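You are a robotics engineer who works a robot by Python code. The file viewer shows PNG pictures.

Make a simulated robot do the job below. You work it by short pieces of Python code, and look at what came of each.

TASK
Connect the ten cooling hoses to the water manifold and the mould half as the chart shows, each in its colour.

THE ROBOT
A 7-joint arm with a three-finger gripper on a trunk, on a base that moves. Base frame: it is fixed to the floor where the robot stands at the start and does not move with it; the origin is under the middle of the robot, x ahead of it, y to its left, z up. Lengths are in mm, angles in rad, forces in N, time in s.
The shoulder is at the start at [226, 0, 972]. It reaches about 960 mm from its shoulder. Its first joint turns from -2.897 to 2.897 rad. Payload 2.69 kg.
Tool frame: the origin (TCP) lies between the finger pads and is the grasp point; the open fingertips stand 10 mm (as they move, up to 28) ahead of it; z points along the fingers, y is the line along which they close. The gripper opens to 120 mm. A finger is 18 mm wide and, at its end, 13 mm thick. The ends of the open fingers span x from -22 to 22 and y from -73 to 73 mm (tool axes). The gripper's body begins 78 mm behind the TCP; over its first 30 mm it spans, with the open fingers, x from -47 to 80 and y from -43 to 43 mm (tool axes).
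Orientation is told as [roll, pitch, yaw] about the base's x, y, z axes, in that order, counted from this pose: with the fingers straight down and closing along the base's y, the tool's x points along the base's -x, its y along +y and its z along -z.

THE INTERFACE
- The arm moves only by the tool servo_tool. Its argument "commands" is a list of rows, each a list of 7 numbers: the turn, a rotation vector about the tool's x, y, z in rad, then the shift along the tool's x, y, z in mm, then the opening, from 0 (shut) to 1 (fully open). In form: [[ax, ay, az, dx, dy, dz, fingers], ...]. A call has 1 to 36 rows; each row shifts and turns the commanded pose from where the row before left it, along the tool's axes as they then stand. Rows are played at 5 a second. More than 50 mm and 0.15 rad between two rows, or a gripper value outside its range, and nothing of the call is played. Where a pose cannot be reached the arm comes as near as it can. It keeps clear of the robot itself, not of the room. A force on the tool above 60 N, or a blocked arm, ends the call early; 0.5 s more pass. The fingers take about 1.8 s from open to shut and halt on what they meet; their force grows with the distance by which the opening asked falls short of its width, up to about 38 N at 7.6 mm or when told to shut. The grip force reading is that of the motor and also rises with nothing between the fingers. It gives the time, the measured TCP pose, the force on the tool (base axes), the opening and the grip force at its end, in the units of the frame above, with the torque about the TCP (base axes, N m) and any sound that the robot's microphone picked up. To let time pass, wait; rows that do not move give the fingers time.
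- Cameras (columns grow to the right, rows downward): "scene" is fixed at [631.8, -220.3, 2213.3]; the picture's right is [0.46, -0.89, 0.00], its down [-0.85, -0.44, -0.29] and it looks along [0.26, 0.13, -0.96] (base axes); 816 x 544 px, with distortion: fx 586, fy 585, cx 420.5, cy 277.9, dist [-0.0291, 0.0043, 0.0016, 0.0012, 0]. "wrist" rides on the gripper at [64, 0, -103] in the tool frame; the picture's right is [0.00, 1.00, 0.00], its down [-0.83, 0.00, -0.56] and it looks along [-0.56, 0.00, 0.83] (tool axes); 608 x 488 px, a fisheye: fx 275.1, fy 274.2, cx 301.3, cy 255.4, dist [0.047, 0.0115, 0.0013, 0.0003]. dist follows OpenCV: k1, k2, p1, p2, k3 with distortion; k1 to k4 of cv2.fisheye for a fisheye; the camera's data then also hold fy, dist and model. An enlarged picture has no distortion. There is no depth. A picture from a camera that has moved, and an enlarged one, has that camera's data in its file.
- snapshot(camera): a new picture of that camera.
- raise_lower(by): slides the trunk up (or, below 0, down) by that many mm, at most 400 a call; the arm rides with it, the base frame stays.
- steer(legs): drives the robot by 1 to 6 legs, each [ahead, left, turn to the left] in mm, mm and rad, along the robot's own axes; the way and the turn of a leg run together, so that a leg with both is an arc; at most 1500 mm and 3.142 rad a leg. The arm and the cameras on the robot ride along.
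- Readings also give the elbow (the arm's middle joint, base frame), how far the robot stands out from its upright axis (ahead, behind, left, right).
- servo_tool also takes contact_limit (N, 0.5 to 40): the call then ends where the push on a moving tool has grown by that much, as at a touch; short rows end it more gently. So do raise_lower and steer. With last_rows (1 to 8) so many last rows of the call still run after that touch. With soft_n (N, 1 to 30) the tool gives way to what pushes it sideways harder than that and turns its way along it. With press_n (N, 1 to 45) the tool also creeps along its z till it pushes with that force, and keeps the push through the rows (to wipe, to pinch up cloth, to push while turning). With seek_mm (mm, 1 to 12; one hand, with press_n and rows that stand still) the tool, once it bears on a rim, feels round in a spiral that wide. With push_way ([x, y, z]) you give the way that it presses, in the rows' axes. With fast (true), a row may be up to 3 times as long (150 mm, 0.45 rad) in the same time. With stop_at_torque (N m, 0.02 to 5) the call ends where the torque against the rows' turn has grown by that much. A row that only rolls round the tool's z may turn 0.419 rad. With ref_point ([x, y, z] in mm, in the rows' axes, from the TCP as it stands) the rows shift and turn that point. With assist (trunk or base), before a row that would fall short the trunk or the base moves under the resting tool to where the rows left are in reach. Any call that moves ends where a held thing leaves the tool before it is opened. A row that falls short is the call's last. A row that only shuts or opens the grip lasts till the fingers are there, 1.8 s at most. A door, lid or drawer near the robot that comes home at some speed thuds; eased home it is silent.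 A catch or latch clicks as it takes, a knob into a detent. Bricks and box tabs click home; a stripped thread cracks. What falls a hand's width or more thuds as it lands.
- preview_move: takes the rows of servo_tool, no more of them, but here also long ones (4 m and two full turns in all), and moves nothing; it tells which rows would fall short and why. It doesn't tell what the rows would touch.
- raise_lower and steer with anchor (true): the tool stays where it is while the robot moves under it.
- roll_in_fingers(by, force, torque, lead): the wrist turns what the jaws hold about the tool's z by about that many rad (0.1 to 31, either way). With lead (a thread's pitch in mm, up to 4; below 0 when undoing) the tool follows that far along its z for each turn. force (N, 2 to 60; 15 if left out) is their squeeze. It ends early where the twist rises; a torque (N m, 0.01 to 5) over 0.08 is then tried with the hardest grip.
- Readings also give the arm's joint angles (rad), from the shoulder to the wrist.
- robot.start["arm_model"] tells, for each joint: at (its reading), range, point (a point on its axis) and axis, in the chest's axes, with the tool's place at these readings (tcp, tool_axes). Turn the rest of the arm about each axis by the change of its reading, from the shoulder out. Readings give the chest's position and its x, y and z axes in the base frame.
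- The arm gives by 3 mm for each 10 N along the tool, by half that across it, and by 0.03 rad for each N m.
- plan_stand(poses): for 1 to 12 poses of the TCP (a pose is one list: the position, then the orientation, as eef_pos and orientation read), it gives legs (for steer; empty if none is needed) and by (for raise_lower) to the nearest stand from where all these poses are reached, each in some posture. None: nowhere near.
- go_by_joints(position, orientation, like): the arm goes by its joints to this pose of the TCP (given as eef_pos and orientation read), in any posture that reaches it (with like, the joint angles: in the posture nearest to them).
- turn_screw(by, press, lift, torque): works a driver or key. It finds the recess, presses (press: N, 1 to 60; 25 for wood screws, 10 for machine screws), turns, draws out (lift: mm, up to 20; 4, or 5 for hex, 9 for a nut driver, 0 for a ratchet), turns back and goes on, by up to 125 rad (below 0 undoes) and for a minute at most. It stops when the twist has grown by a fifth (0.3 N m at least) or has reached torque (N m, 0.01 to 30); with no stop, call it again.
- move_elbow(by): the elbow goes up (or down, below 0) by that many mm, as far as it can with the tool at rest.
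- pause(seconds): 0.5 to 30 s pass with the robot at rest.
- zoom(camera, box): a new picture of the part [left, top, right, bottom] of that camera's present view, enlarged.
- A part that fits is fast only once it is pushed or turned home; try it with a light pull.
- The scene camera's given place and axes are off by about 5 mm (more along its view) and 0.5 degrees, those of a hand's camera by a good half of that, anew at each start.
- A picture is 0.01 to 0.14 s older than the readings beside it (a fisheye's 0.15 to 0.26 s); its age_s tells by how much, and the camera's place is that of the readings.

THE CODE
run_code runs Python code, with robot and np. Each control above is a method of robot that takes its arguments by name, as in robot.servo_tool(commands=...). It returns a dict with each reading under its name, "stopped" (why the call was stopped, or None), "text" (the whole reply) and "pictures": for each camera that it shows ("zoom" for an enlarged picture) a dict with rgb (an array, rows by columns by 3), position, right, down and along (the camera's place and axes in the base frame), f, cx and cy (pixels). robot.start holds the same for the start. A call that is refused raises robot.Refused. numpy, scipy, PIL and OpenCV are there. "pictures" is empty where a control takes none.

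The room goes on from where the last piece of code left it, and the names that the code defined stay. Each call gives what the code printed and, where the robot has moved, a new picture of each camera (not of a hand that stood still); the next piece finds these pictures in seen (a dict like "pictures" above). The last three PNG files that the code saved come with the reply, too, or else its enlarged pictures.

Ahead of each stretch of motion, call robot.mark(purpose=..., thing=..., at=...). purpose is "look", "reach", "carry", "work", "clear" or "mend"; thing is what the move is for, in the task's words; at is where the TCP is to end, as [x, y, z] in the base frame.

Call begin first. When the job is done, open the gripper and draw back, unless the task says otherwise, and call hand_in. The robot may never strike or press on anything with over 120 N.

Request:
begin()

```text
The code runs in /workdir/runs/start0.
time_s: 0.0
eef_pos: [363.9, 407.8, 1017.8]
orientation: [0.0, 0.001, 0.001]
wrist_force: [0.3, 0.2, 0.3]
torque: [0.03, 0.0, 0.01]
gripper_width: 119.8
grasp_force: 0.1
joint angles: [-0.22, 2.051, -1.194, 1.756, -1.012, 1.81, -1.002]
elbow: [524.3, 103.1, 1149.9]
trunk travel left (down, up): [-549.0, 64.0]
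robot x, y, heading: [0.6, 2.0, 0.005]
stands out: [601.0, 306.0, 489.0, 306.0]
chest position: [126.0, -0.7, 972.3]
chest axes: [[1.0, 0.0, 0.0], [0.0, 1.0, 0.0], [0.0, 0.0, 1.0]]
at 0 s; pictures: scene, wrist
```

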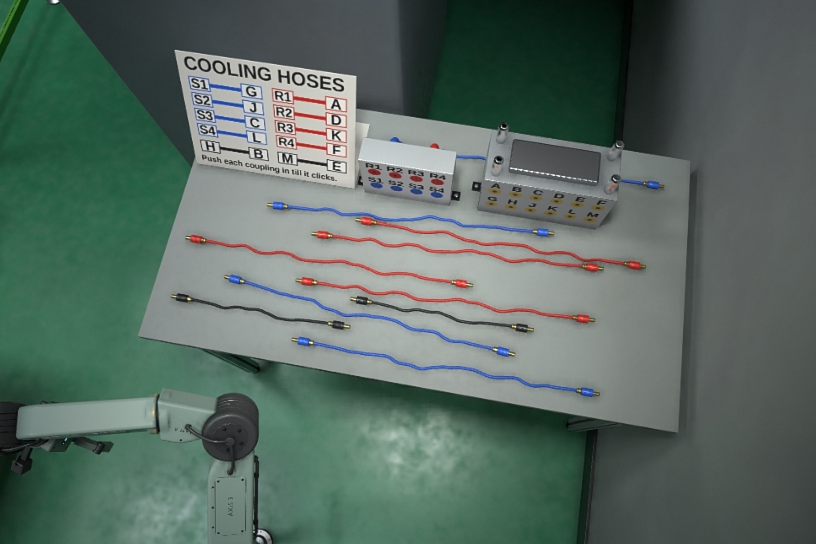

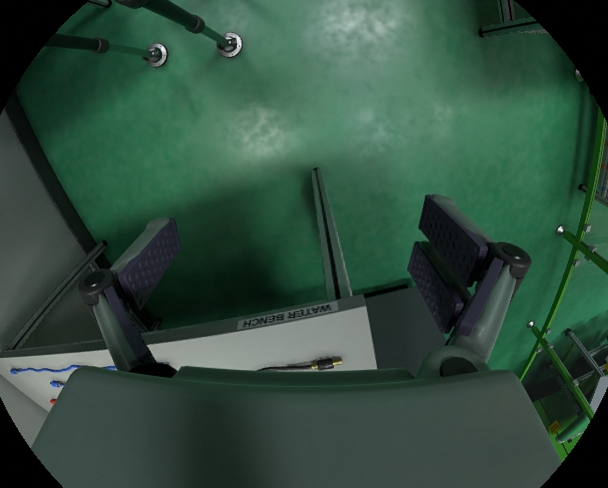

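```python
import json
print(robot.start.keys())
print(robot.start['text'] if 'text' in robot.start else '')
print(robot.start['arm_model'])
for k,v in robot.start['pictures'].items():
    print(k,{a:b for a,b in v.items() if a!='rgb'})
z1=robot.zoom(camera='scene',box=[165,35,375,200])
z2=robot.zoom(camera='scene',box=[345,120,481,211])
z3=robot.zoom(camera='scene',box=[465,110,675,250])
```

```text
dict_keys(['stopped', 'text', 'time_s', 'eef_pos', 'orientation', 'wrist_force', 'torque', 'gripper_width', 'grasp_force', 'joint angles', 'elbow', 'trunk travel left (down, up)', 'robot x, y, heading', 'stands out', 'chest position', 'chest axes', 'pictures', 'arm_model'])
time_s: 0.0
eef_pos: [363.9, 407.8, 1017.8]
orientation: [0.0, 0.001, 0.001]
wrist_force: [0.3, 0.2, 0.3]
torque: [0.03, 0.0, 0.01]
gripper_width: 119.8
grasp_force: 0.1
joint angles: [-0.22, 2.051, -1.194, 1.756, -1.012, 1.81, -1.002]
elbow: [524.3, 103.1, 1149.9]
trunk travel left (down, up): [-549.0, 64.0]
robot x, y, heading: [0.6, 2.0, 0.005]
stands out: [601.0, 306.0, 489.0, 306.0]
chest position: [126.0, -0.7, 972.3]
chest axes: [[1.0, 0.0, 0.0], [0.0, 1.0, 0.0], [0.0, 0.0, 1.0]]
{'at': [-0.22078, 2.05111, -1.19311, 1.75598, -1.01229, 1.80938, -1.00199], 'range': [[-2.86234, 2.86234], [-1.15192, 2.16421], [-2.56563, 2.56563], [0.03491, 2.56563], [-2.86234, 2.86234], [-2.00713, 2.00713], [-3.00197, 3.00197]], 'point': [[100.0, 0.0, 100.0], [100.0, 0.0, 0.0], [193.5, 21.0, 49.9], [398.5, 100.6, 177.9], [365.9, 207.3, 223.3], [237.9, 407.8, 281.2], [237.8, 407.8, 211.2]], 'axis': [[0.0, 0.0, -1.0], [0.219, -0.9757, 0.0], [0.8653, 0.1942, 0.462], [-0.3383, -0.4539, 0.8243], [-0.5228, 0.819, 0.2365], [-0.8429, -0.5381, 0.0006], [-0.0006, -0.0001, -1.0]], 'slides': [False, False, False, False, False, False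, False], 'tcp': [237.7, 407.8, 45.8], 'tool_axes': [[-1.0, 0.0006, 0.0006], [0.0006, 1.0, -0.0001], [-0.0006, -0.0001, -1.0]]}
scene {'position': array([ 631.8, -220.3, 2213.3]), 'right': array([ 0.4603, -0.8878,  0.    ]), 'down': array([-0.8498, -0.4406, -0.2895]), 'along': array([ 0.257 ,  0.1333, -0.9572]), 'f': 586.0, 'cx': 420.5, 'cy': 277.9, 'fy': 585.0, 'dist': array([-0.0291,  0.0043,  0.0016,  0.0012,  0.    ]), 'model': 'radial', 'age_s': 0.068}
wrist {'position': array([ 299.5,  406.2, 1121. ]), 'right': array([-0.0038,  1.    , -0.    ]), 'down': array([0.8317, 0.0032, 0.5553]), 'along': array([ 0.5553,  0.0021, -0.8317]), 'f': 275.1, 'cx': 301.3, 'cy': 255.4, 'fy': 274.2, 'dist': array([0.047 , 0.0115, 0.0013, 0.0003]), 'model': 'fisheye', 'age_s': 0.174}
at 0 s; pictures: 002_zoom.png, 003_zoom.png, 004_zoom.png
```

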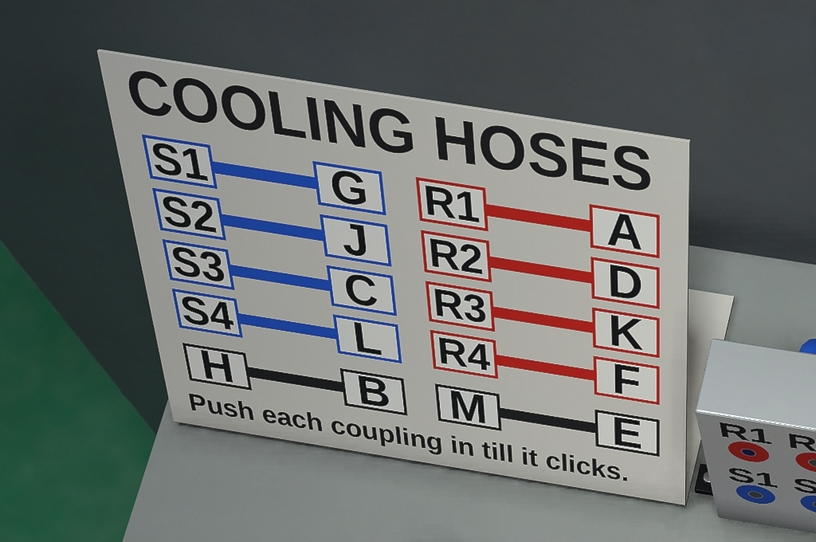

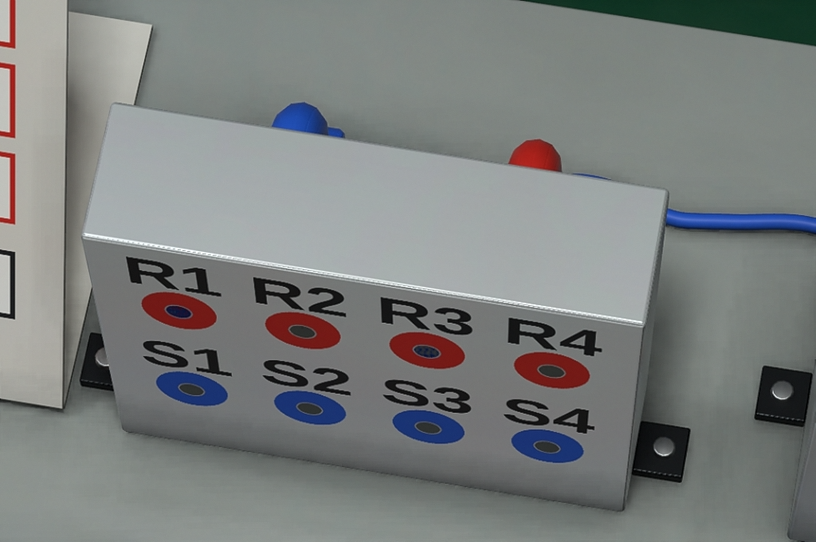

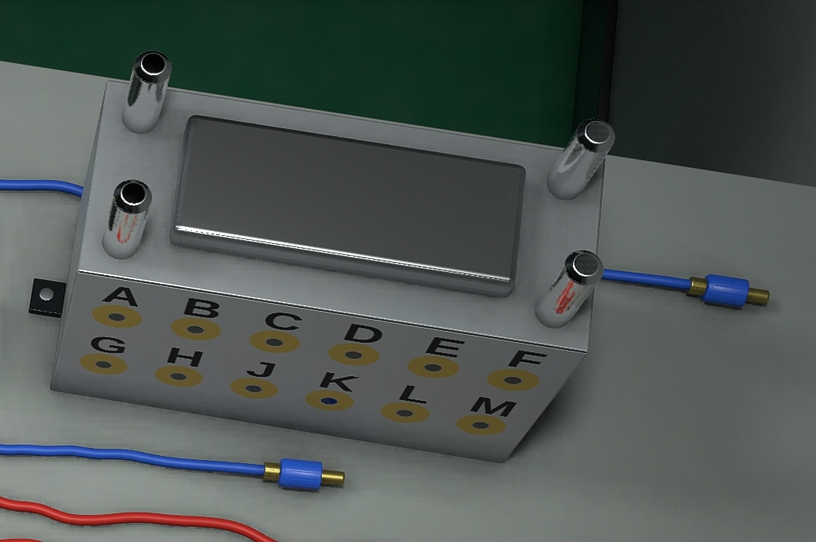

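```python
z4=robot.zoom(camera='scene',box=[360,155,450,215])
z5=robot.zoom(camera='scene',box=[480,170,615,260])
z6=robot.zoom(camera='scene',box=[360,115,500,208])
print(z4['text']); print({a:b for a,b in z4['pictures']['zoom'].items() if a!='rgb'})
```

```text
8.97 times; it has an f, cx and cy of its own
{'position': array([ 631.8, -220.3, 2213.3]), 'right': array([ 0.4603, -0.8878,  0.    ]), 'down': array([-0.8498, -0.4406, -0.2895]), 'along': array([ 0.257 ,  0.1333, -0.9572]), 'f': 5257.1, 'cx': 547.8, 'cy': 1107.2, 'age_s': 0.068}
at 0 s; pictures: 005_zoom.png, 006_zoom.png, 007_zoom.png
```

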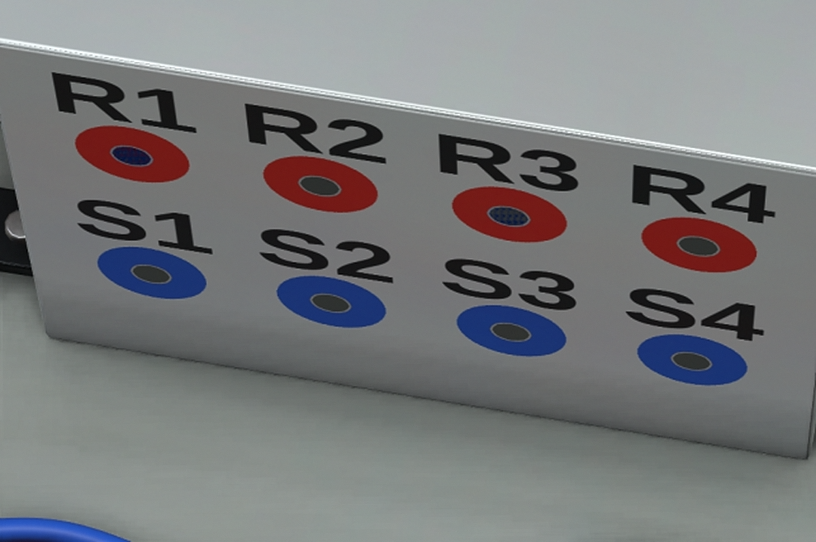

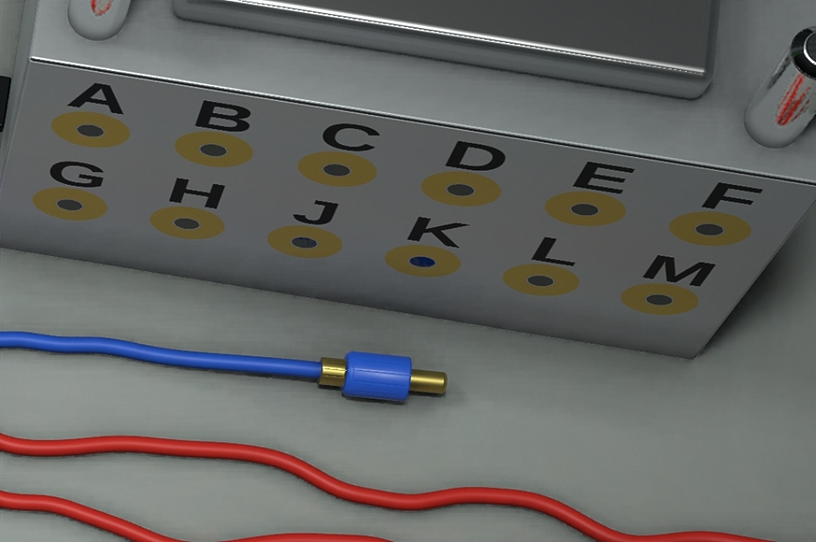

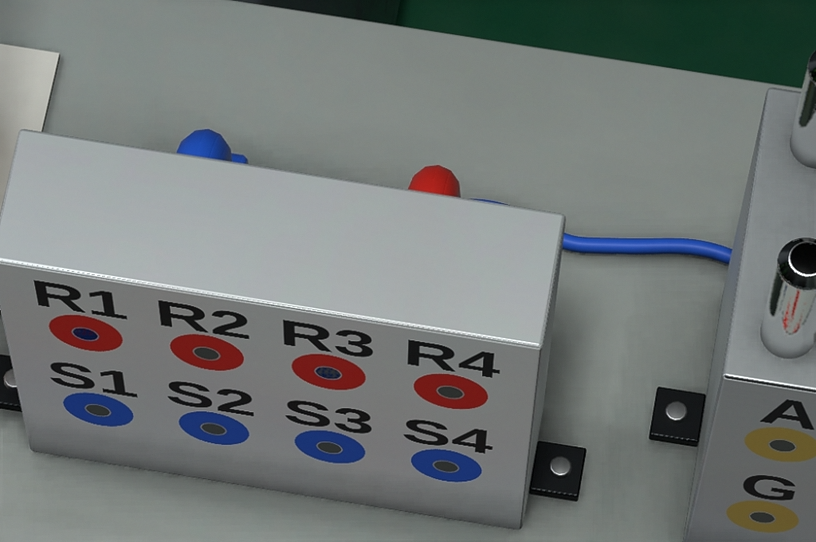

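```python
z7=robot.zoom(camera='scene',box=[160,185,400,345])
z8=robot.zoom(camera='scene',box=[420,200,660,360])
z9=robot.zoom(camera='scene',box=[270,240,630,440])
```

```text
at 0 s; pictures: 008_zoom.png, 009_zoom.png, 010_zoom.png
```

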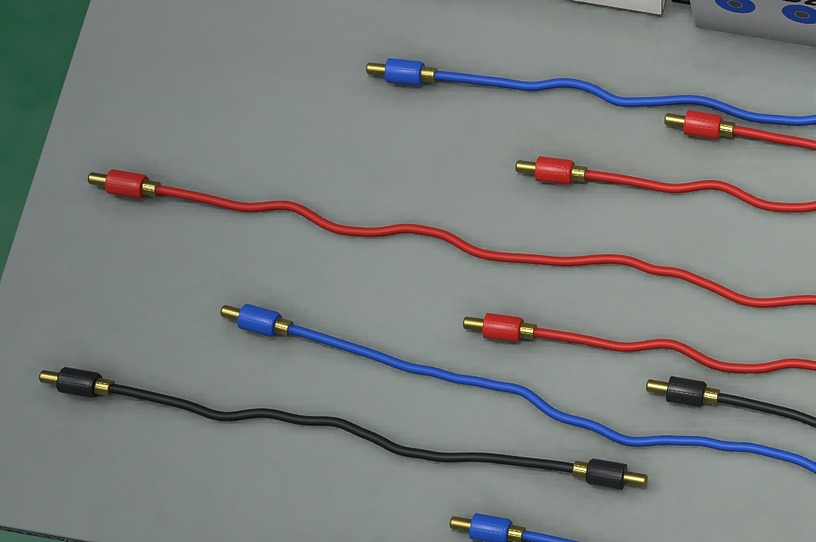

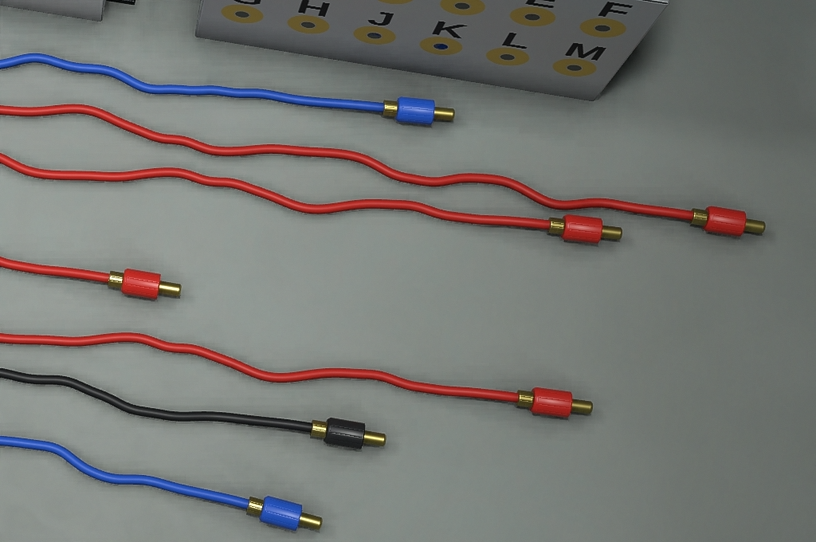

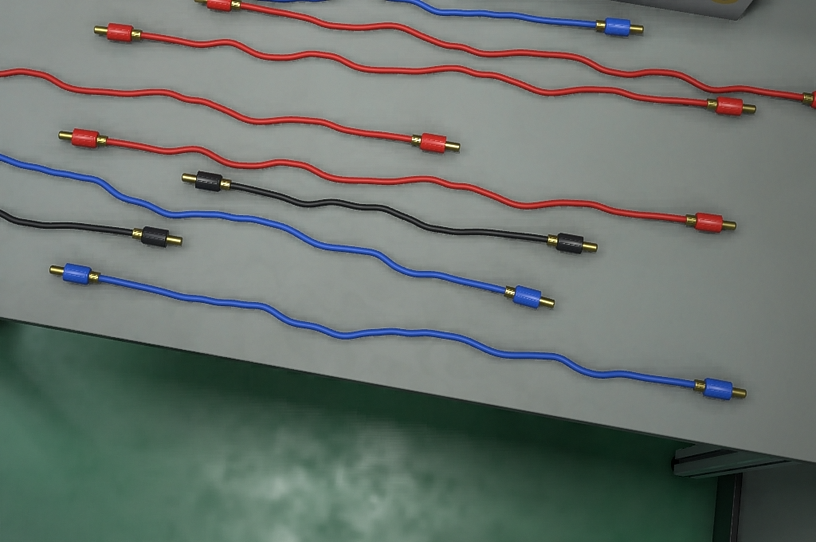

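```python
import cv2
from PIL import Image, ImageDraw
from scipy.spatial.transform import Rotation as Rot
np.set_printoptions(precision=2,suppress=True,linewidth=160)
def ray(cam,uv):
    uv=np.array(uv,float).reshape(-1,1,2)
    K=np.array([[cam['f'],0,cam['cx']],[0,cam.get('fy',cam['f']),cam['cy']],[0,0,1]])
    m=cam.get('model')
    if m=='fisheye':
        x=(uv[:,0,0]-K[0,2])/K[0,0]; y=(uv[:,0,1]-K[1,2])/K[1,1]
        rd=np.hypot(x,y); th=rd.copy(); k=cam['dist']
        for i in range(20):
            th=rd/(1+k[0]*th**2+k[1]*th**4+k[2]*th**6+k[3]*th**8)
        s=np.sin(th)/np.maximum(rd,1e-9)
        d=np.c_[x*s,y*s,np.cos(th)]
    else:
        if m=='radial': n=cv2.undistortPoints(uv,K,np.array(cam['dist'])).reshape(-1,2)
        else: n=np.c_[(uv[:,0,0]-K[0,2])/K[0,0],(uv[:,0,1]-K[1,2])/K[1,1]]
        d=np.c_[n,np.ones(len(n))]
    R=np.c_[cam['right'],cam['down'],cam['along']]
    d=d@R.T; d/=np.linalg.norm(d,axis=1)[:,None]
    return d[0] if len(d)==1 else d
def proj(cam,P):
    P=np.array(P,float).reshape(-1,3)
    R=np.c_[cam['right'],cam['down'],cam['along']]
    q=(P-cam['position'])@np.linalg.inv(R).T
    fy=cam.get('fy',cam['f']); m=cam.get('model')
    if m=='fisheye':
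        r=np.hypot(q[:,0],q[:,1]); th=np.arctan2(r,q[:,2]); k=cam['dist']
        rd=th*(1+k[0]*th**2+k[1]*th**4+k[2]*th**6+k[3]*th**8)
        x=q[:,0]/np.maximum(r,1e-9)*rd; y=q[:,1]/np.maximum(r,1e-9)*rd
    else:
        x=q[:,0]/q[:,2]; y=q[:,1]/q[:,2]
        if m=='radial':
            k1,k2,p1,p2,k3=cam['dist']; r2=x*x+y*y; s=1+k1*r2+k2*r2*r2+k3*r2**3
            x,y=x*s+2*p1*x*y+p2*(r2+2*x*x), y*s+p1*(r2+2*y*y)+2*p2*x*y
    o=np.c_[cam['f']*x+cam['cx'],fy*y+cam['cy']]
    return o[0] if len(o)==1 else o
def onz(cam,uv,z):
    d=np.atleast_2d(ray(cam,uv)); t=(z-cam['position'][2])/d[:,2]
    o=cam['position']+d*t[:,None]
    return o[0] if len(o)==1 else o
def onplane(cam,uv,p0,n):
    d=np.atleast_2d(ray(cam,uv)); t=((np.array(p0)-cam['position'])@n)/(d@n)
    o=cam['position']+d*t[:,None]
    return o[0] if len(o)==1 else o
def tri(obs):
    A=np.zeros((3,3));b=np.zeros(3);L=[]
    for c,uv in obs:
        d=ray(c,uv); M=np.eye(3)-np.outer(d,d); A+=M; b+=M@c['position']; L.append((M,c['position']))
    p=np.linalg.solve(A,b)
    return p,[float(np.linalg.norm(M@(p-o))) for M,o in L]
S0=robot.start['pictures']['scene']; W0=robot.start['pictures']['wrist']
zw=robot.zoom(camera='wrist',box=[270,285,390,381])['pictures']['zoom']
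zs=robot.zoom(camera='scene',box=[125,270,245,350])['pictures']['zoom']
print(tri([(S0,(139,336)),(W0,(365,306))]))
print(tri([(S0,(181,297.5)),(W0,(326,364))]))
```

```text
(array([561.82, 495.23, 853.63]), [0.6240005677141047, 0.6240005677141127])
(array([685.91, 450.76, 865.02]), [3.127375544904756, 3.1273755449047553])
at 0 s; pictures: 011_zoom.png, 012_zoom.png
```

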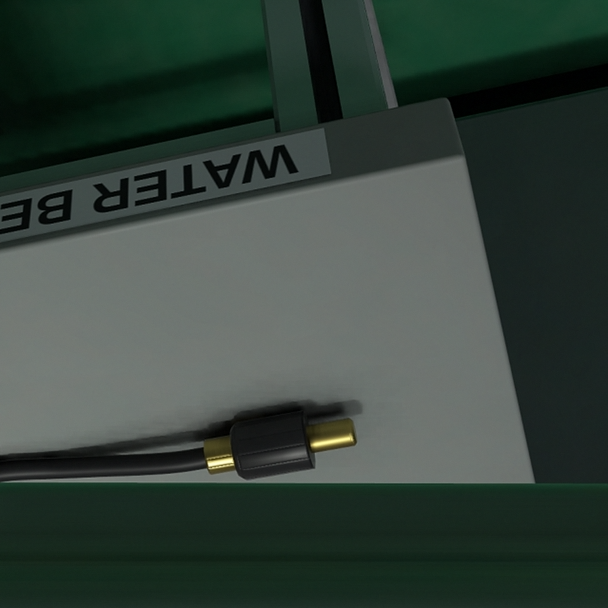

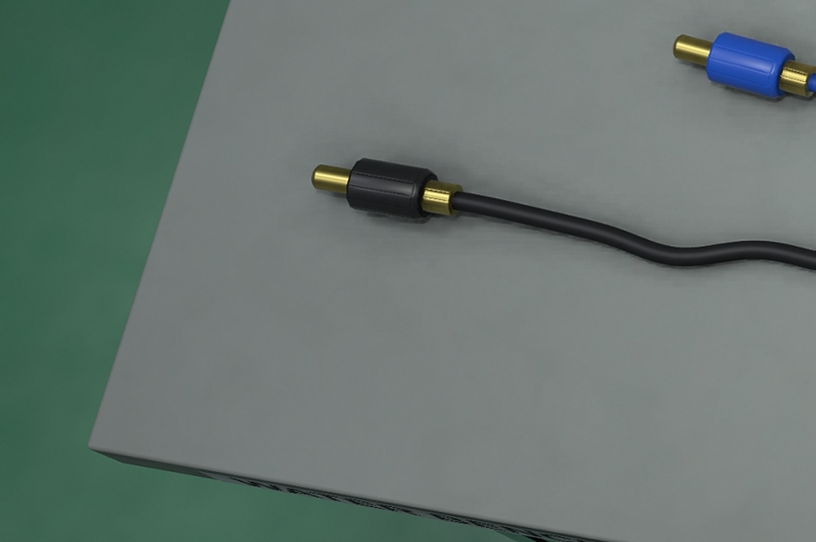

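```python
print(tri([(zs,(88,447)),(zw,(464,154))]))
print(tri([(zs,(313,177)),(zw,(356,432))]))
print(tri([(zs,(391,188)),(zw,(273,444))]))
ZT=855
for n,uv in dict(nl=(139,336),nr=(678,431),fr=(691,160),l2=(193,165)).items(): print(n,onz(S0,uv,ZT))
Z2=z2['pictures']['zoom'];Z3=z3['pictures']['zoom'];Z4=z4['pictures']['zoom'];Z5=z5['pictures']['zoom'];Z6=z6['pictures']['zoom']
mb=onz(Z2,[(123,430),(624,510)],ZT); print('manifold bottom',mb,np.linalg.norm(mb[1]-mb[0]))
db=onz(Z3,[(51,389),(505,462)],ZT); print('mould bottom',db,np.linalg.norm(db[1]-db[0]))
nl=onz(S0,(139,336),ZT); nr=onz(S0,(678,431),ZT)
for a,b in [(nl,nr),mb,db]:
    d=b-a; print(np.degrees(np.arctan2(d[1],d[0])),np.linalg.norm(d))
```

```text
(array([560.36, 496.56, 854.9 ]), [0.8580962100882761, 0.8580962100884365])
(array([677.86, 475.92, 865.11]), [1.9188162580233192, 1.9188162580231556])
(array([687.16, 449.33, 863.64]), [2.2794449468928497, 2.279444946893109])
nl [561.98 495.21 855.  ]
nr [ 943.31 -712.53  855.  ]
fr [1604.86 -506.72  855.  ]
l2 [997.22 633.64 855.  ]
manifold bottom [[1133.58  199.28  855.  ]
 [1199.2    -8.23  855.  ]] 217.63749494876777
mould bottom [[1220.4   -76.23  855.  ]
 [1309.92 -360.46  855.  ]] 297.99598875221693
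-72.47687258429497 1266.5149912405009
-72.45078477856485 217.63749494876777
-72.51783687494104 297.99598875221693
at 0 s; pictures: none, as the robot has not moved
```

```python
TH=np.radians(17.52)
EA=np.array([np.cos(TH),np.sin(TH),0]); EB=np.array([-np.sin(TH),np.cos(TH),0]); EZ=np.array([0,0,1.])
RB=np.c_[EA,EB,EZ]
def B(p): return np.array(p,float)@RB      # base -> bench
def W(p): return np.array(p,float)@RB.T    # bench -> base
print('corners',B(nl),B(nr),B(onz(S0,(691,160),ZT)))
print('manif',B(mb),'mould',B(db))
pm={'R1':(132,155.5),'R2':(320,185.5),'R3':(509,215.5),'R4':(698,245.5),'S1':(151,273.5),'S2':(331,302.5),'S3':(511,331.5),'S4':(691.5,361)}
pd={'A':(90,130),'B':(213.5,150),'C':(337,170),'D':(461,190),'E':(585,210),'F':(709.5,229.5),'G':(69.5,205),'H':(187,224),'J':(304.5,243),'K':(422,261.5),'L':(540.5,280.5),'M':(659,299.5)}
PS={}
for k,uv in pm.items(): PS[k]=B(onplane(Z4,uv,mb.mean(0),EA))
for k,uv in pd.items(): PS[k]=B(onplane(Z5,uv,db.mean(0),EA))
for k in PS: print(k,PS[k])
t=B(onplane(Z2,[(83,236),(643,325)],mb.mean(0),EA)); print('manif top front',t)
print('manif top back',B(onz(Z2,[(113,102),(668,191)],t[:,2].mean())))
t2=B(onplane(Z3,[(78,270),(587,352)],db.mean(0),EA)); print('mould top front',t2)
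print('mould top back',B(onz(Z3,[(107,82),(607,158)],t2[:,2].mean())))
print('pins base',B(onz(Z3,[(141,120),(121,246),(566,186),(553,316)],t2[:,2].mean())))
for h in (40,50,60): print('pins top',h,B(onz(Z3,[(153,63),(133,192),(597,132),(584,264)],t2[:,2].mean()+h)))
print('ring dia',B(onplane(Z4,[(75,147),(189,163)],mb.mean(0),EA)),'hole',B(onplane(Z4,[(111,152),(152,159)],mb.mean(0),EA)))
Z7=z7['pictures']['zoom'];Z8=z8['pictures']['zoom'];Z9=z9['pictures']['zoom']
print('plug',B(onz(zs,[(312,176),(349,182),(434,195),(461,200),(394,159),(386,216)],865)))
print('plug',B(onz(Z5,[(447,383),(411,380),(345,374),(320,372),(379,354),(376,400)],865)))
Z1=z1['pictures']['zoom']
print('chart bottom',B(onz(Z1,[(173,421),(686,505),(733,296)],855)))
```

```text
corners [684.98 303.06 855.  ] [ 685.05 -963.45  855.  ] [1377.87 -966.34  855.  ]
manif [[1140.99 -151.21  855.  ]
 [1141.1  -368.85  855.  ]] mould [[1140.84 -440.08  855.  ]
 [1140.64 -738.08  855.  ]]
R1 [1141.04 -185.02  976.07]
R2 [1141.04 -234.76  975.94]
R3 [1141.04 -284.59  975.89]
R4 [1141.04 -334.25  975.84]
S1 [1141.04 -184.93  906.49]
S2 [1141.04 -234.86  906.29]
S3 [1141.04 -284.64  906.1 ]
S4 [1141.04 -334.41  905.64]
A [1140.74 -468.72  975.81]
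B [1140.74 -516.83  975.42]
C [1140.74 -564.79  975.04]
D [1140.74 -612.78  974.73]
E [1140.74 -660.63  974.41]
F [1140.74 -708.38  974.59]
G [1140.74 -468.94  905.36]
H [1140.74 -516.98  905.1 ]
J [1140.74 -564.88  904.85]
K [1140.74 -612.53  905.07]
L [1140.74 -660.5   904.97]
M [1140.74 -708.3   904.88]
manif top front [[1141.04 -151.66 1027.13]
 [1141.04 -367.93 1026.45]]
manif top back [[1199.67 -151.35 1026.79]
 [1198.5  -368.53 1026.79]]
mould top front [[1140.74 -439.7  1028.16]
 [1140.74 -736.33 1025.84]]
mould top back [[1267.13 -439.43 1027.  ]
 [1267.49 -738.2  1027.  ]]
pins base [[1245.22 -462.88 1027.  ]
 [1160.96 -462.34 1027.  ]
 [1244.81 -715.72 1027.  ]
 [1159.5  -714.88 1027.  ]]
pins top 40 [[1259.43 -462.7  1067.  ]
 [1174.76 -462.4  1067.  ]
 [1258.6  -719.92 1067.  ]
 [1173.59 -718.92 1067.  ]]
pins top 50 [[1253.12 -462.16 1077.  ]
 [1169.19 -461.85 1077.  ]
 [1252.3  -717.13 1077.  ]
 [1168.03 -716.14 1077.  ]]
pins top 60 [[1246.81 -461.61 1087.  ]
 [1163.62 -461.31 1087.  ]
 [1246.   -714.35 1087.  ]
 [1162.47 -713.36 1087.  ]]
ring dia [[1141.04 -169.87  975.77]
 [1141.04 -200.18  976.95]] hole [[1141.04 -179.46  976.17]
 [1141.04 -190.3   975.88]]
plug [[790.96 252.23 865.  ]
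 [791.09 238.6  865.  ]
 [791.66 207.41 865.  ]
 [791.54 197.43 865.  ]
 [802.03 225.26 865.  ]
 [781.29 222.01 865.  ]]
plug [[1107.18 -635.04  865.  ]
 [1105.95 -620.3   865.  ]
 [1103.92 -593.23  865.  ]
 [1103.03 -582.98  865.  ]
 [1115.11 -606.04  865.  ]
 [1094.73 -607.09  865.  ]]
chart bottom [[1148.1   295.7   855.  ]
 [1146.44 -124.27  855.  ]
 [1336.67 -123.99  855.  ]]
at 0 s; pictures: none, as the robot has not moved
```

```python
ends={'b1L':(278,205),'b1R':(541,232),'b2L':(234,279),'b2R':(504,351),'b3L':(302,342),'b3R':(588,391),'b4R':(652,185),
'r1L':(367,221),'r1R':(634,265),'r2L':(322,235),'r2R':(591,268),'r3L':(196,239),'r3R':(461,283),'r4L':(307,282),'r4R':(582,318),
'k1L':(182,297),'k1R':(338,325),'k2L':(361,300),'k2R':(521,328)}
def masks(rgb):
    hsv=cv2.cvtColor(np.ascontiguousarray(rgb).astype(np.uint8),cv2.COLOR_RGB2HSV).astype(int)
    h,s,v=hsv[...,0],hsv[...,1],hsv[...,2]
    return dict(b=(h>100)&(h<120)&(s>120)&(v>45), r=((h<8)|(h>172))&(s>120)&(v>45), k=(v<70)&(s<110), y=(h>17)&(h<38)&(s>80)&(v>40))
tiles=[];ZP={}
for k,(u,v) in ends.items():
    c=robot.zoom(camera='scene',box=[u-30,v-20,u+30,v+20])['pictures']['zoom']; ZP[k]=c
    im=Image.fromarray(c['rgb']).resize((408,272)); ImageDraw.Draw(im).text((4,4),k,fill=(255,255,0)); tiles.append(im)
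    print(k,B(onz(S0,(u,v),865)))
M=Image.new('RGB',(408*4,272*5))
for i,t in enumerate(tiles): M.paste(t,(408*(i%4),272*(i//4)))
M.save('plugs.png')
f1=robot.zoom(camera='wrist',box=[60,190,260,390])['pictures']['zoom']; Image.fromarray(np.clip(f1['rgb']*1.8,0,255).astype(np.uint8)).save('f1.png')
f2=robot.zoom(camera='wrist',box=[370,180,570,380])['pictures']['zoom']; Image.fromarray(np.clip(f2['rgb']*1.8,0,255).astype(np.uint8)).save('f2.png')
```

```text
b1L [1065.13   54.63  865.  ]
b1R [1105.67 -602.41  865.  ]
b2L [858.17 112.59 865.  ]
b2R [ 796.57 -551.16  865.  ]
b3L [736.59 -84.87 865.  ]
b3R [ 738.22 -751.73  865.  ]
b4R [1282.26 -866.25  865.  ]
r1L [1060.63 -174.14  865.  ]
r1R [1059.45 -834.87  865.  ]
r2L [1005.25  -72.2   865.  ]
r2R [1033.65 -732.31  865.  ]
r3L [942.09 233.02 865.  ]
r3R [ 941.99 -428.04  865.  ]
r4L [881.02 -63.26 865.  ]
r4R [ 905.96 -722.26  865.  ]
k1L [793.09 224.41 865.  ]
k1R [ 790.65 -159.14  865.  ]
k2L [ 859.47 -200.24  865.  ]
k2R [ 857.35 -583.3   865.  ]
at 0 s; pictures: plugs.png, f1.png, f2.png
```

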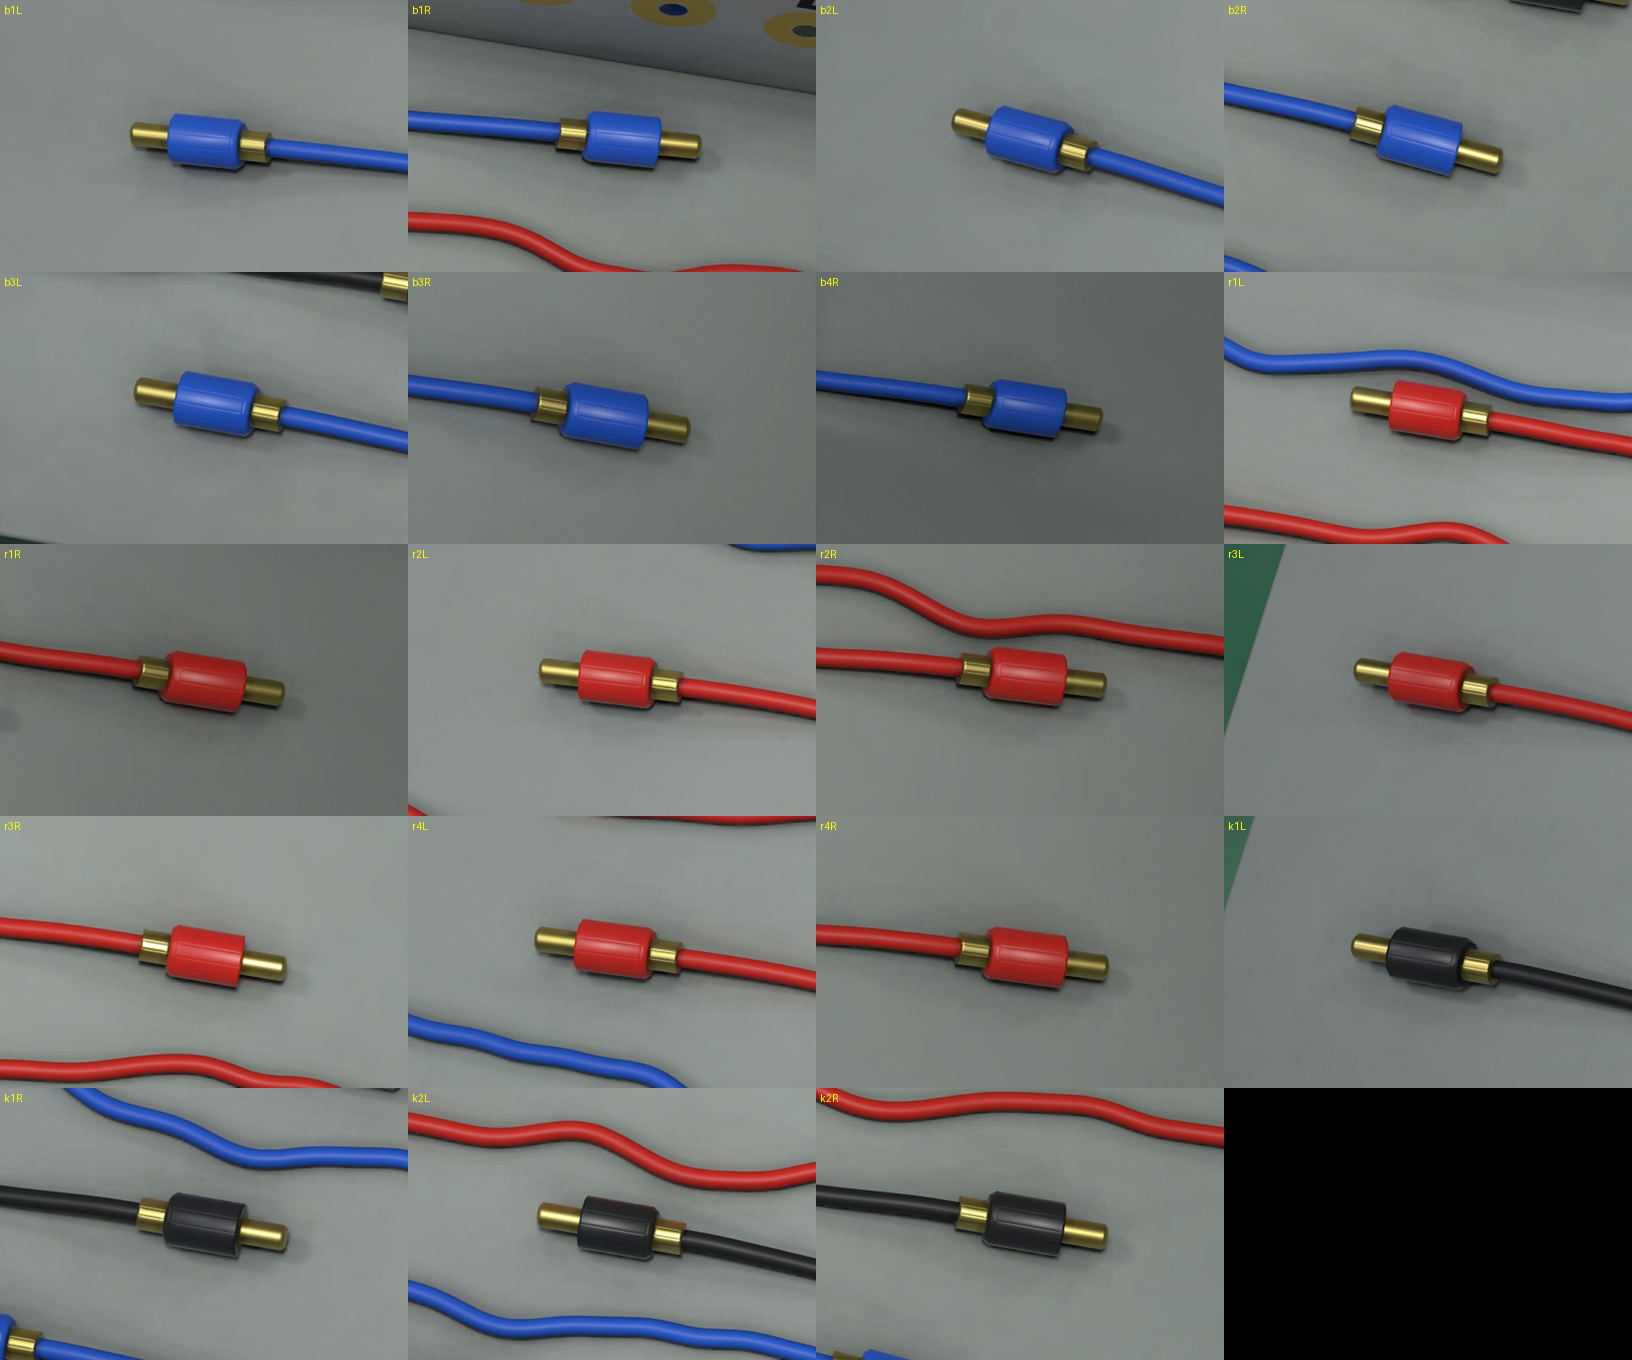

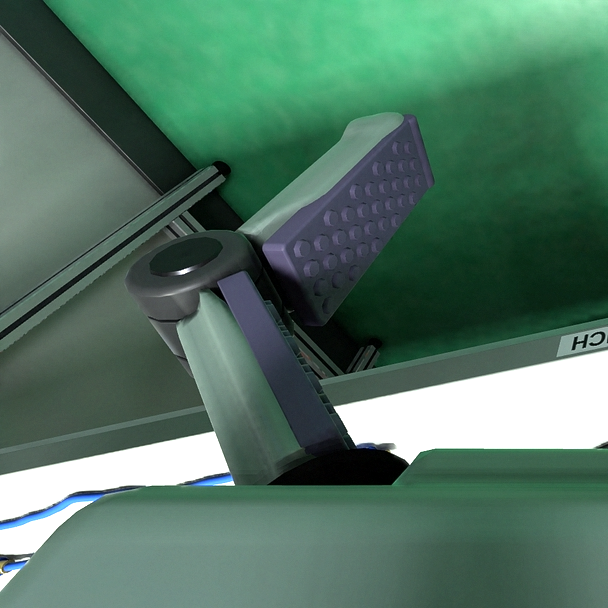

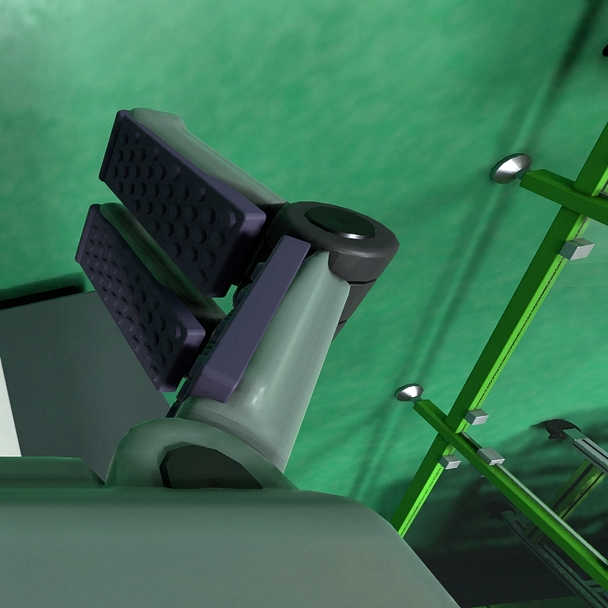

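```python
R0=np.diag([-1.,1,-1])
def ori2R(o): return Rot.from_euler('xyz',o).as_matrix()@R0
def R2ori(R): return Rot.from_matrix(R@R0.T).as_euler('xyz')
st=robot.start
p0=np.array(st['eef_pos']);Rt=ori2R(st['orientation'])
def totool(P,p,R): return (np.array(P)-p)@R
print('cam in tool',totool(W0['position'],p0,Rt),W0['right']@Rt,W0['down']@Rt,W0['along']@Rt)
print(totool(onplane(f1,[(414,114),(434,183),(283,243),(322,323)],p0-60*Rt[:,1],Rt[:,1]),p0,Rt))
print(totool(onplane(f2,[(121,110),(99,178),(247,213),(222,297),(92,205),(75,260),(188,330),(165,392)],p0+60*Rt[:,1],Rt[:,1]),p0,Rt))
print('hinge',totool(onplane(f1,[(183,257),(127,280),(250,250)],p0+11*Rt[:,0],Rt[:,0]),p0,Rt), totool(onplane(f2,[(340,222),(398,245)],p0+24*Rt[:,0],Rt[:,0]),p0,Rt))
print('tip outer',totool(onplane(f1,[(350,122),(403,114)],p0+8*Rt[:,0],Rt[:,0]),p0,Rt))
AM=st['arm_model']; Q0=np.array(AM['at']); QR=np.array(AM['range']); JP=np.array(AM['point']); JA=np.array(AM['axis']); JA/=np.linalg.norm(JA,axis=1)[:,None]
TCP0=np.array(AM['tcp']); TA0=np.array(AM['tool_axes']).T
def rodr(a,t):
    K=np.array([[0,-a[2],a[1]],[a[2],0,-a[0]],[-a[1],a[0],0]]); return np.eye(3)+np.sin(t)*K+(1-np.cos(t))*K@K
def fk(q):
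    R=np.eye(3);t=np.zeros(3);P=[];A=[]
    for i in range(7):
        P.append(R@JP[i]+t);A.append(R@JA[i])
        Ri=rodr(JA[i],q[i]-Q0[i]); t=t+R@(JP[i]-Ri@JP[i]); R=R@Ri
    return R@TCP0+t,R@TA0,np.array(P),np.array(A)
p,R,P,A=fk(np.zeros(7)); print(p,R,P,A)
```

```text
cam in tool [  64.5    -1.54 -103.14] [0. 1. 0.] [-0.83  0.   -0.56] [-0.56  0.    0.83]
[[ 13.16 -60.     4.84]
 [ -3.79 -60.     4.59]
 [ 14.19 -60.   -39.87]
 [ -1.62 -60.   -40.2 ]]
[[ 20.22  60.    16.65]
 [  0.75  60.    17.92]
 [ 21.13  60.   -32.86]
 [  5.85  60.   -36.07]
 [ -7.48  60.    17.54]
 [-27.16  60.    18.29]
 [ -5.73  60.   -32.47]
 [-21.93  60.   -34.19]]
hinge [[ 11.   -76.36 -39.2 ]
 [ 11.   -80.4  -44.2 ]
 [ 11.   -67.61 -37.55]] [[ 24.    68.23 -39.99]
 [ 24.    71.76 -45.87]]
tip outer [[  8.   -78.5   11.48]
 [  8.   -68.41  15.69]]
[  99.85   -0.13 -955.42] [[-1. -0. -0.]
 [-0.  1.  0.]
 [ 0.  0. -1.]] [[ 100.      0.    100.  ]
 [ 100.      0.      0.  ]
 [  99.98    0.01 -108.04]
 [ 135.24   -0.03 -360.04]
 [  99.94   -0.06 -475.2 ]
 [  99.92   -0.11 -720.02]
 [  99.87   -0.15 -790.02]] [[ 0.  0. -1.]
 [ 0. -1.  0.]
 [-0. -0. -1.]
 [-0. -1.  0.]
 [-0. -0. -1.]
 [ 0. -1.  0.]
 [-0.  0. -1.]]
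at 0 s; pictures: none, as the robot has not moved
```

```python
print('right wall floor line',B(onz(S0,[(626,20),(620,120),(587,450),(582,540)],0)))
print('back-left wall',B(onz(S0,[(62,5),(190,160),(432,115),(440,10)],0)))
print('feet',B(onz(S0,[(262,368),(570,428)],0)),B(onz(W0,[(316,170),(100,245),(231,44),(158,55)],0)))
print('rear hose',B(onz(Z6,[(240,158),(490,201),(570,242),(650,246),(728,258)],859)),B(onz(Z3,[(610,274),(690,285)],860)))
print('tab',B(onz(Z2,[(640,420),(690,426),(683,481),(634,475),(762,365),(811,371),(803,424),(755,418)],858)))
for z in (906,976): print('pipes',z,B(onz(Z6,[(203,130),(434,166)],z)))
c=robot.zoom(camera='scene',box=[180,330,420,544]); c=robot.zoom(camera='scene',box=[520,0,816,300]); c=robot.zoom(camera='wrist',box=[0,150,420,420])
```

```text
right wall floor line [[ 2583.7  -1002.77     0.  ]
 [ 2048.13 -1011.48     0.  ]
 [  655.19  -993.23     0.  ]
 [  349.42 -1004.65     0.  ]]
back-left wall [[2231.6  1608.35    0.  ]
 [1543.56  766.89    0.  ]
 [1930.64 -207.38    0.  ]
 [2488.25 -150.72    0.  ]]
feet [[ 741.82  244.28    0.  ]
 [ 722.32 -924.31    0.  ]] [[ 731.99  260.17    0.  ]
 [ 718.77 -984.36    0.  ]
 [ 145.87  106.81    0.  ]
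 [  57.81 -178.18    0.  ]]
rear hose [[1295.82 -216.12  859.  ]
 [1293.76 -330.3   859.  ]
 [1279.68 -368.73  859.  ]
 [1283.84 -404.16  859.  ]
 [1283.91 -439.25  859.  ]] [[1284.32 -794.05  860.  ]
 [1285.39 -846.93  860.  ]]
tab [[1182.28 -369.08  858.  ]
 [1183.17 -390.61  858.  ]
 [1157.32 -391.58  858.  ]
 [1156.49 -370.57  858.  ]
 [1216.9  -416.79  858.  ]
 [1217.71 -437.98  858.  ]
 [1192.41 -438.16  858.  ]
 [1191.66 -417.49  858.  ]]
pipes 906 [[1280.16 -204.17  906.  ]
 [1280.07 -306.09  906.  ]]
pipes 976 [[1240.33 -214.67  976.  ]
 [1240.24 -311.13  976.  ]]
at 0 s; pictures: 034_zoom.png, 035_zoom.png, 036_zoom.png
```

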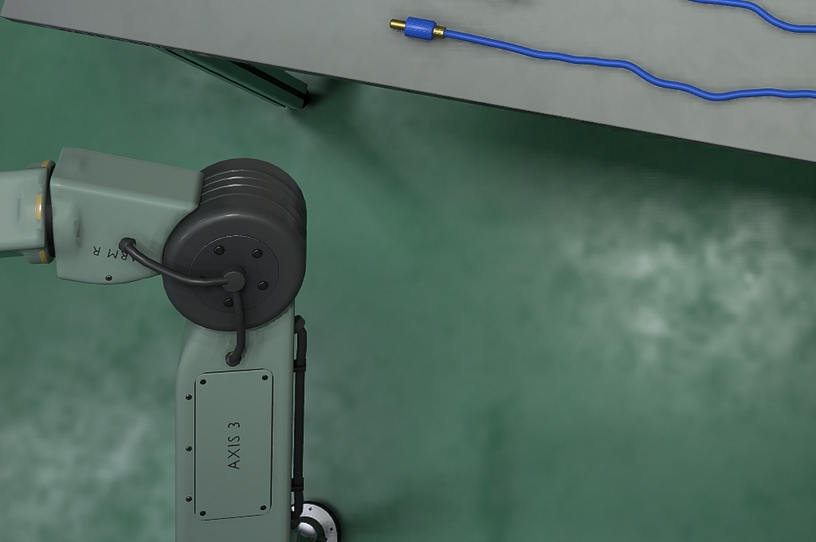

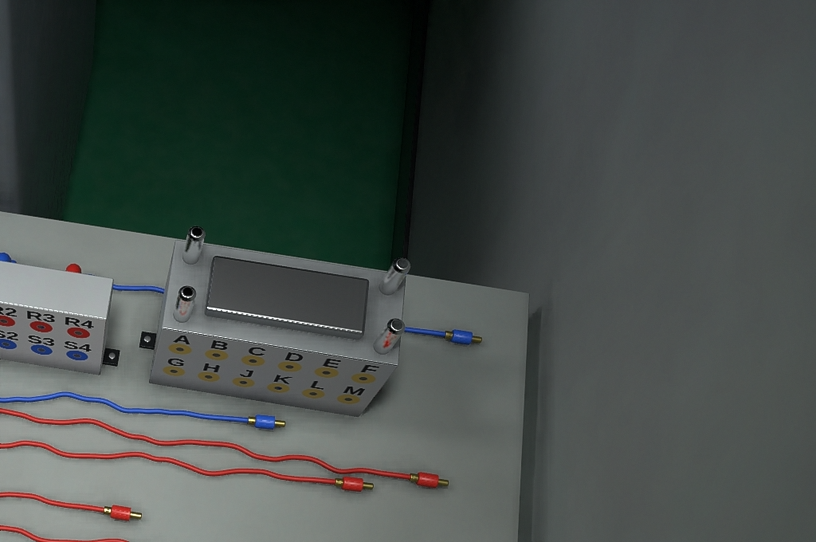

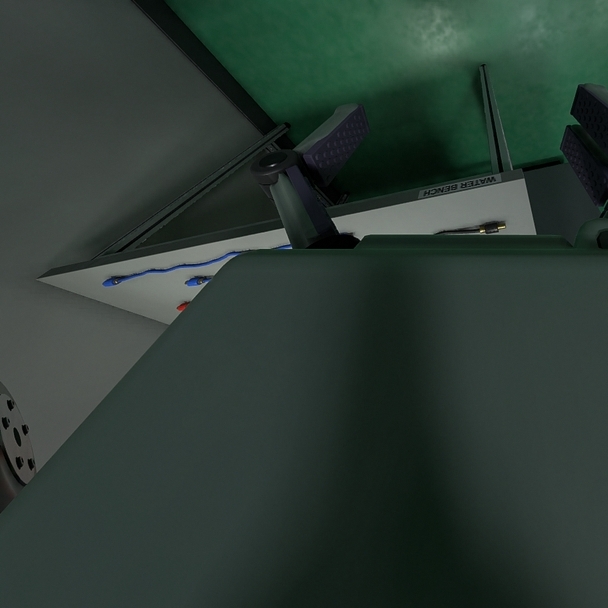

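```python
def toolR(head,tilt,roll=0.0):
    """bench-frame rotation: plug tip points along heading 'head' (deg, 0=+a), tool leans back by tilt; roll about plug axis"""
    h=np.radians(head);t=np.radians(tilt)
    d=np.array([np.cos(h),np.sin(h),0]); 
    z=d*np.sin(t)-EZ*np.cos(t); x=-d*np.cos(t)-EZ*np.sin(t); y=np.cross(z,x)
    return rodr(d,np.radians(roll))@np.c_[x,y,z]
def ik(p,R,q,iters=80,qp=None):
    q=q.copy()
    for i in range(iters):
        pc,Rc,P,A=fk(q)
        e=np.r_[(p-pc)/300,Rot.from_matrix(R@Rc.T).as_rotvec()]
        J=np.r_[np.cross(A,pc-P).T/300,A.T]
        Ji=J.T@np.linalg.inv(J@J.T+1e-3*np.eye(6))
        mid=QR.mean(1);hw=(QR[:,1]-QR[:,0])/2; s=(q-mid)/hw
        g=-0.15*s**7
        dq=Ji@e+(np.eye(7)-Ji@J)@g
        n=np.abs(dq).max()
        if n>0.3: dq*=0.3/n
        q=np.clip(q+dq,QR[:,0],QR[:,1])
    pc,Rc,P,A=fk(q)
    return q,np.linalg.norm(p-pc)+300*np.linalg.norm(Rot.from_matrix(R@Rc.T).as_rotvec()),P
tests={}
for k,uv in ends.items():
    c=B(onz(S0,uv,865)); h=90 if k[-1]=='L' else -90
    tests[k]=(c+[0,-np.sign(h)*16,22],toolR(h,13))
for k in ['S1','S4','G','M','R1','R4','A','F']: tests[k]=(PS[k]+[-31,0,22],toolR(0,13))
def scan(base,hz,names=None,hd=0):
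    Rb=rodr(EZ,np.radians(hd)); ch=np.array([base[0],base[1],hz])+Rb@[126,0,0]
    for k,(p,R) in tests.items():
        if names and k not in names: continue
        q,e,P=ik(Rb.T@(p-ch),Rb.T@R,Q0)
        print(k,'err %.0f'%e,q,'margin %.2f'%np.minimum(q-QR[:,0],QR[:,1]-q).min(),'elbow',(Rb@P[3]+ch).round())
scan((285,-400),1030)
```

```text
b1L err 194 [-0.17  1.62 -1.37  0.89 -1.55  1.56 -3.  ] margin 0.00 elbow [ 859. -306. 1054.]
b1R err 0 [ 0.88  1.82 -1.66  1.3  -1.52  1.64 -1.16] margin 0.35 elbow [ 762. -646. 1115.]
b2L err 10 [-0.14  1.64 -1.43  1.52 -1.53  1.49 -3.  ] margin 0.00 elbow [ 861. -314. 1061.]
b2R err 0 [ 1.57  1.86 -1.37  2.45 -1.37  1.65 -0.67] margin 0.11 elbow [ 547. -743. 1141.]
b3L err 0 [ 0.35  1.64 -1.32  2.34 -1.45  1.49 -2.7 ] margin 0.22 elbow [ 860. -490. 1063.]
b3R err 0 [ 2.06  1.8  -1.42  2.25 -1.52  1.59 -1.36] margin 0.31 elbow [ 379. -725. 1118.]
b4R err 160 [ 0.7   1.64 -1.46  0.45 -1.89  1.55 -1.85] margin 0.41 elbow [ 808. -604. 1060.]
r1L err 198 [ 0.44  1.52 -1.29  1.49 -1.53  1.65 -3.  ] margin 0.00 elbow [ 851. -523. 1022.]
r1R err 0 [ 1.09  1.75 -1.63  1.01 -1.61  1.59 -1.67] margin 0.41 elbow [ 705. -699. 1093.]
r2L err 130 [ 0.27  1.55 -1.33  1.55 -1.53  1.59 -3.  ] margin 0.00 elbow [ 867. -465. 1032.]
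r2R err 0 [ 1.19  1.81 -1.62  1.42 -1.55  1.61 -1.35] margin 0.36 elbow [ 675. -712. 1112.]
r3L err 160 [-0.66  1.66 -1.43  0.51 -1.56  1.5  -3.  ] margin 0.00 elbow [ 772. -152. 1067.]
r3R err 0 [ 0.95  1.88 -1.53  2.02 -1.38  1.68 -0.5 ] margin 0.29 elbow [ 739. -658. 1140.]
r4L err 28 [ 0.33  1.57 -1.35  1.94 -1.5   1.55 -3.  ] margin 0.00 elbow [ 863. -485. 1039.]
r4R err 0 [ 1.54  1.83 -1.53  1.9  -1.53  1.61 -1.21] margin 0.34 elbow [ 557. -747. 1122.]
k1L err 0 [-0.48  1.67 -1.47  1.23 -1.55  1.47 -2.99] margin 0.01 elbow [ 812. -203. 1068.]
k1R err 0 [ 0.24  1.88 -1.51  2.08 -1.21  1.69  0.26] margin 0.28 elbow [ 852. -446. 1142.]
k2L err 57 [ 0.7   1.45 -1.25  2.22 -1.46  1.67 -3.  ] margin 0.00 elbow [ 806. -607.  998.]
k2R err 0 [ 1.49  1.86 -1.45  2.25 -1.43  1.64 -0.8 ] margin 0.31 elbow [ 575. -740. 1137.]
S1 err 0 [ 0.33  1.79 -1.5   1.38 -1.57  1.57 -2.09] margin 0.37 elbow [ 854. -481. 1111.]
S4 err 0 [ 0.67  1.77 -1.45  1.55 -1.55  1.55 -2.25] margin 0.39 elbow [ 808. -592. 1107.]
G err 0 [ 0.91  1.75 -1.43  1.55 -1.53  1.53 -2.49] margin 0.41 elbow [ 754. -659. 1100.]
M err 18 [ 1.1   1.7  -1.41  1.17 -1.53  1.54 -3.  ] margin 0.00 elbow [ 703. -702. 1083.]
R1 err 0 [ 0.3   1.87 -1.43  1.28 -1.51  1.67 -2.14] margin 0.29 elbow [ 848. -468. 1142.]
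R4 err 0 [ 0.65  1.86 -1.37  1.46 -1.48  1.65 -2.3 ] margin 0.31 elbow [ 806. -579. 1138.]
A err 0 [ 0.89  1.83 -1.34  1.46 -1.46  1.63 -2.53] margin 0.33 elbow [ 757. -646. 1130.]
F err 30 [ 1.06  1.78 -1.33  1.06 -1.51  1.65 -3.  ] margin 0.00 elbow [ 713. -688. 1114.]
at 0 s; pictures: none, as the robot has not moved
```

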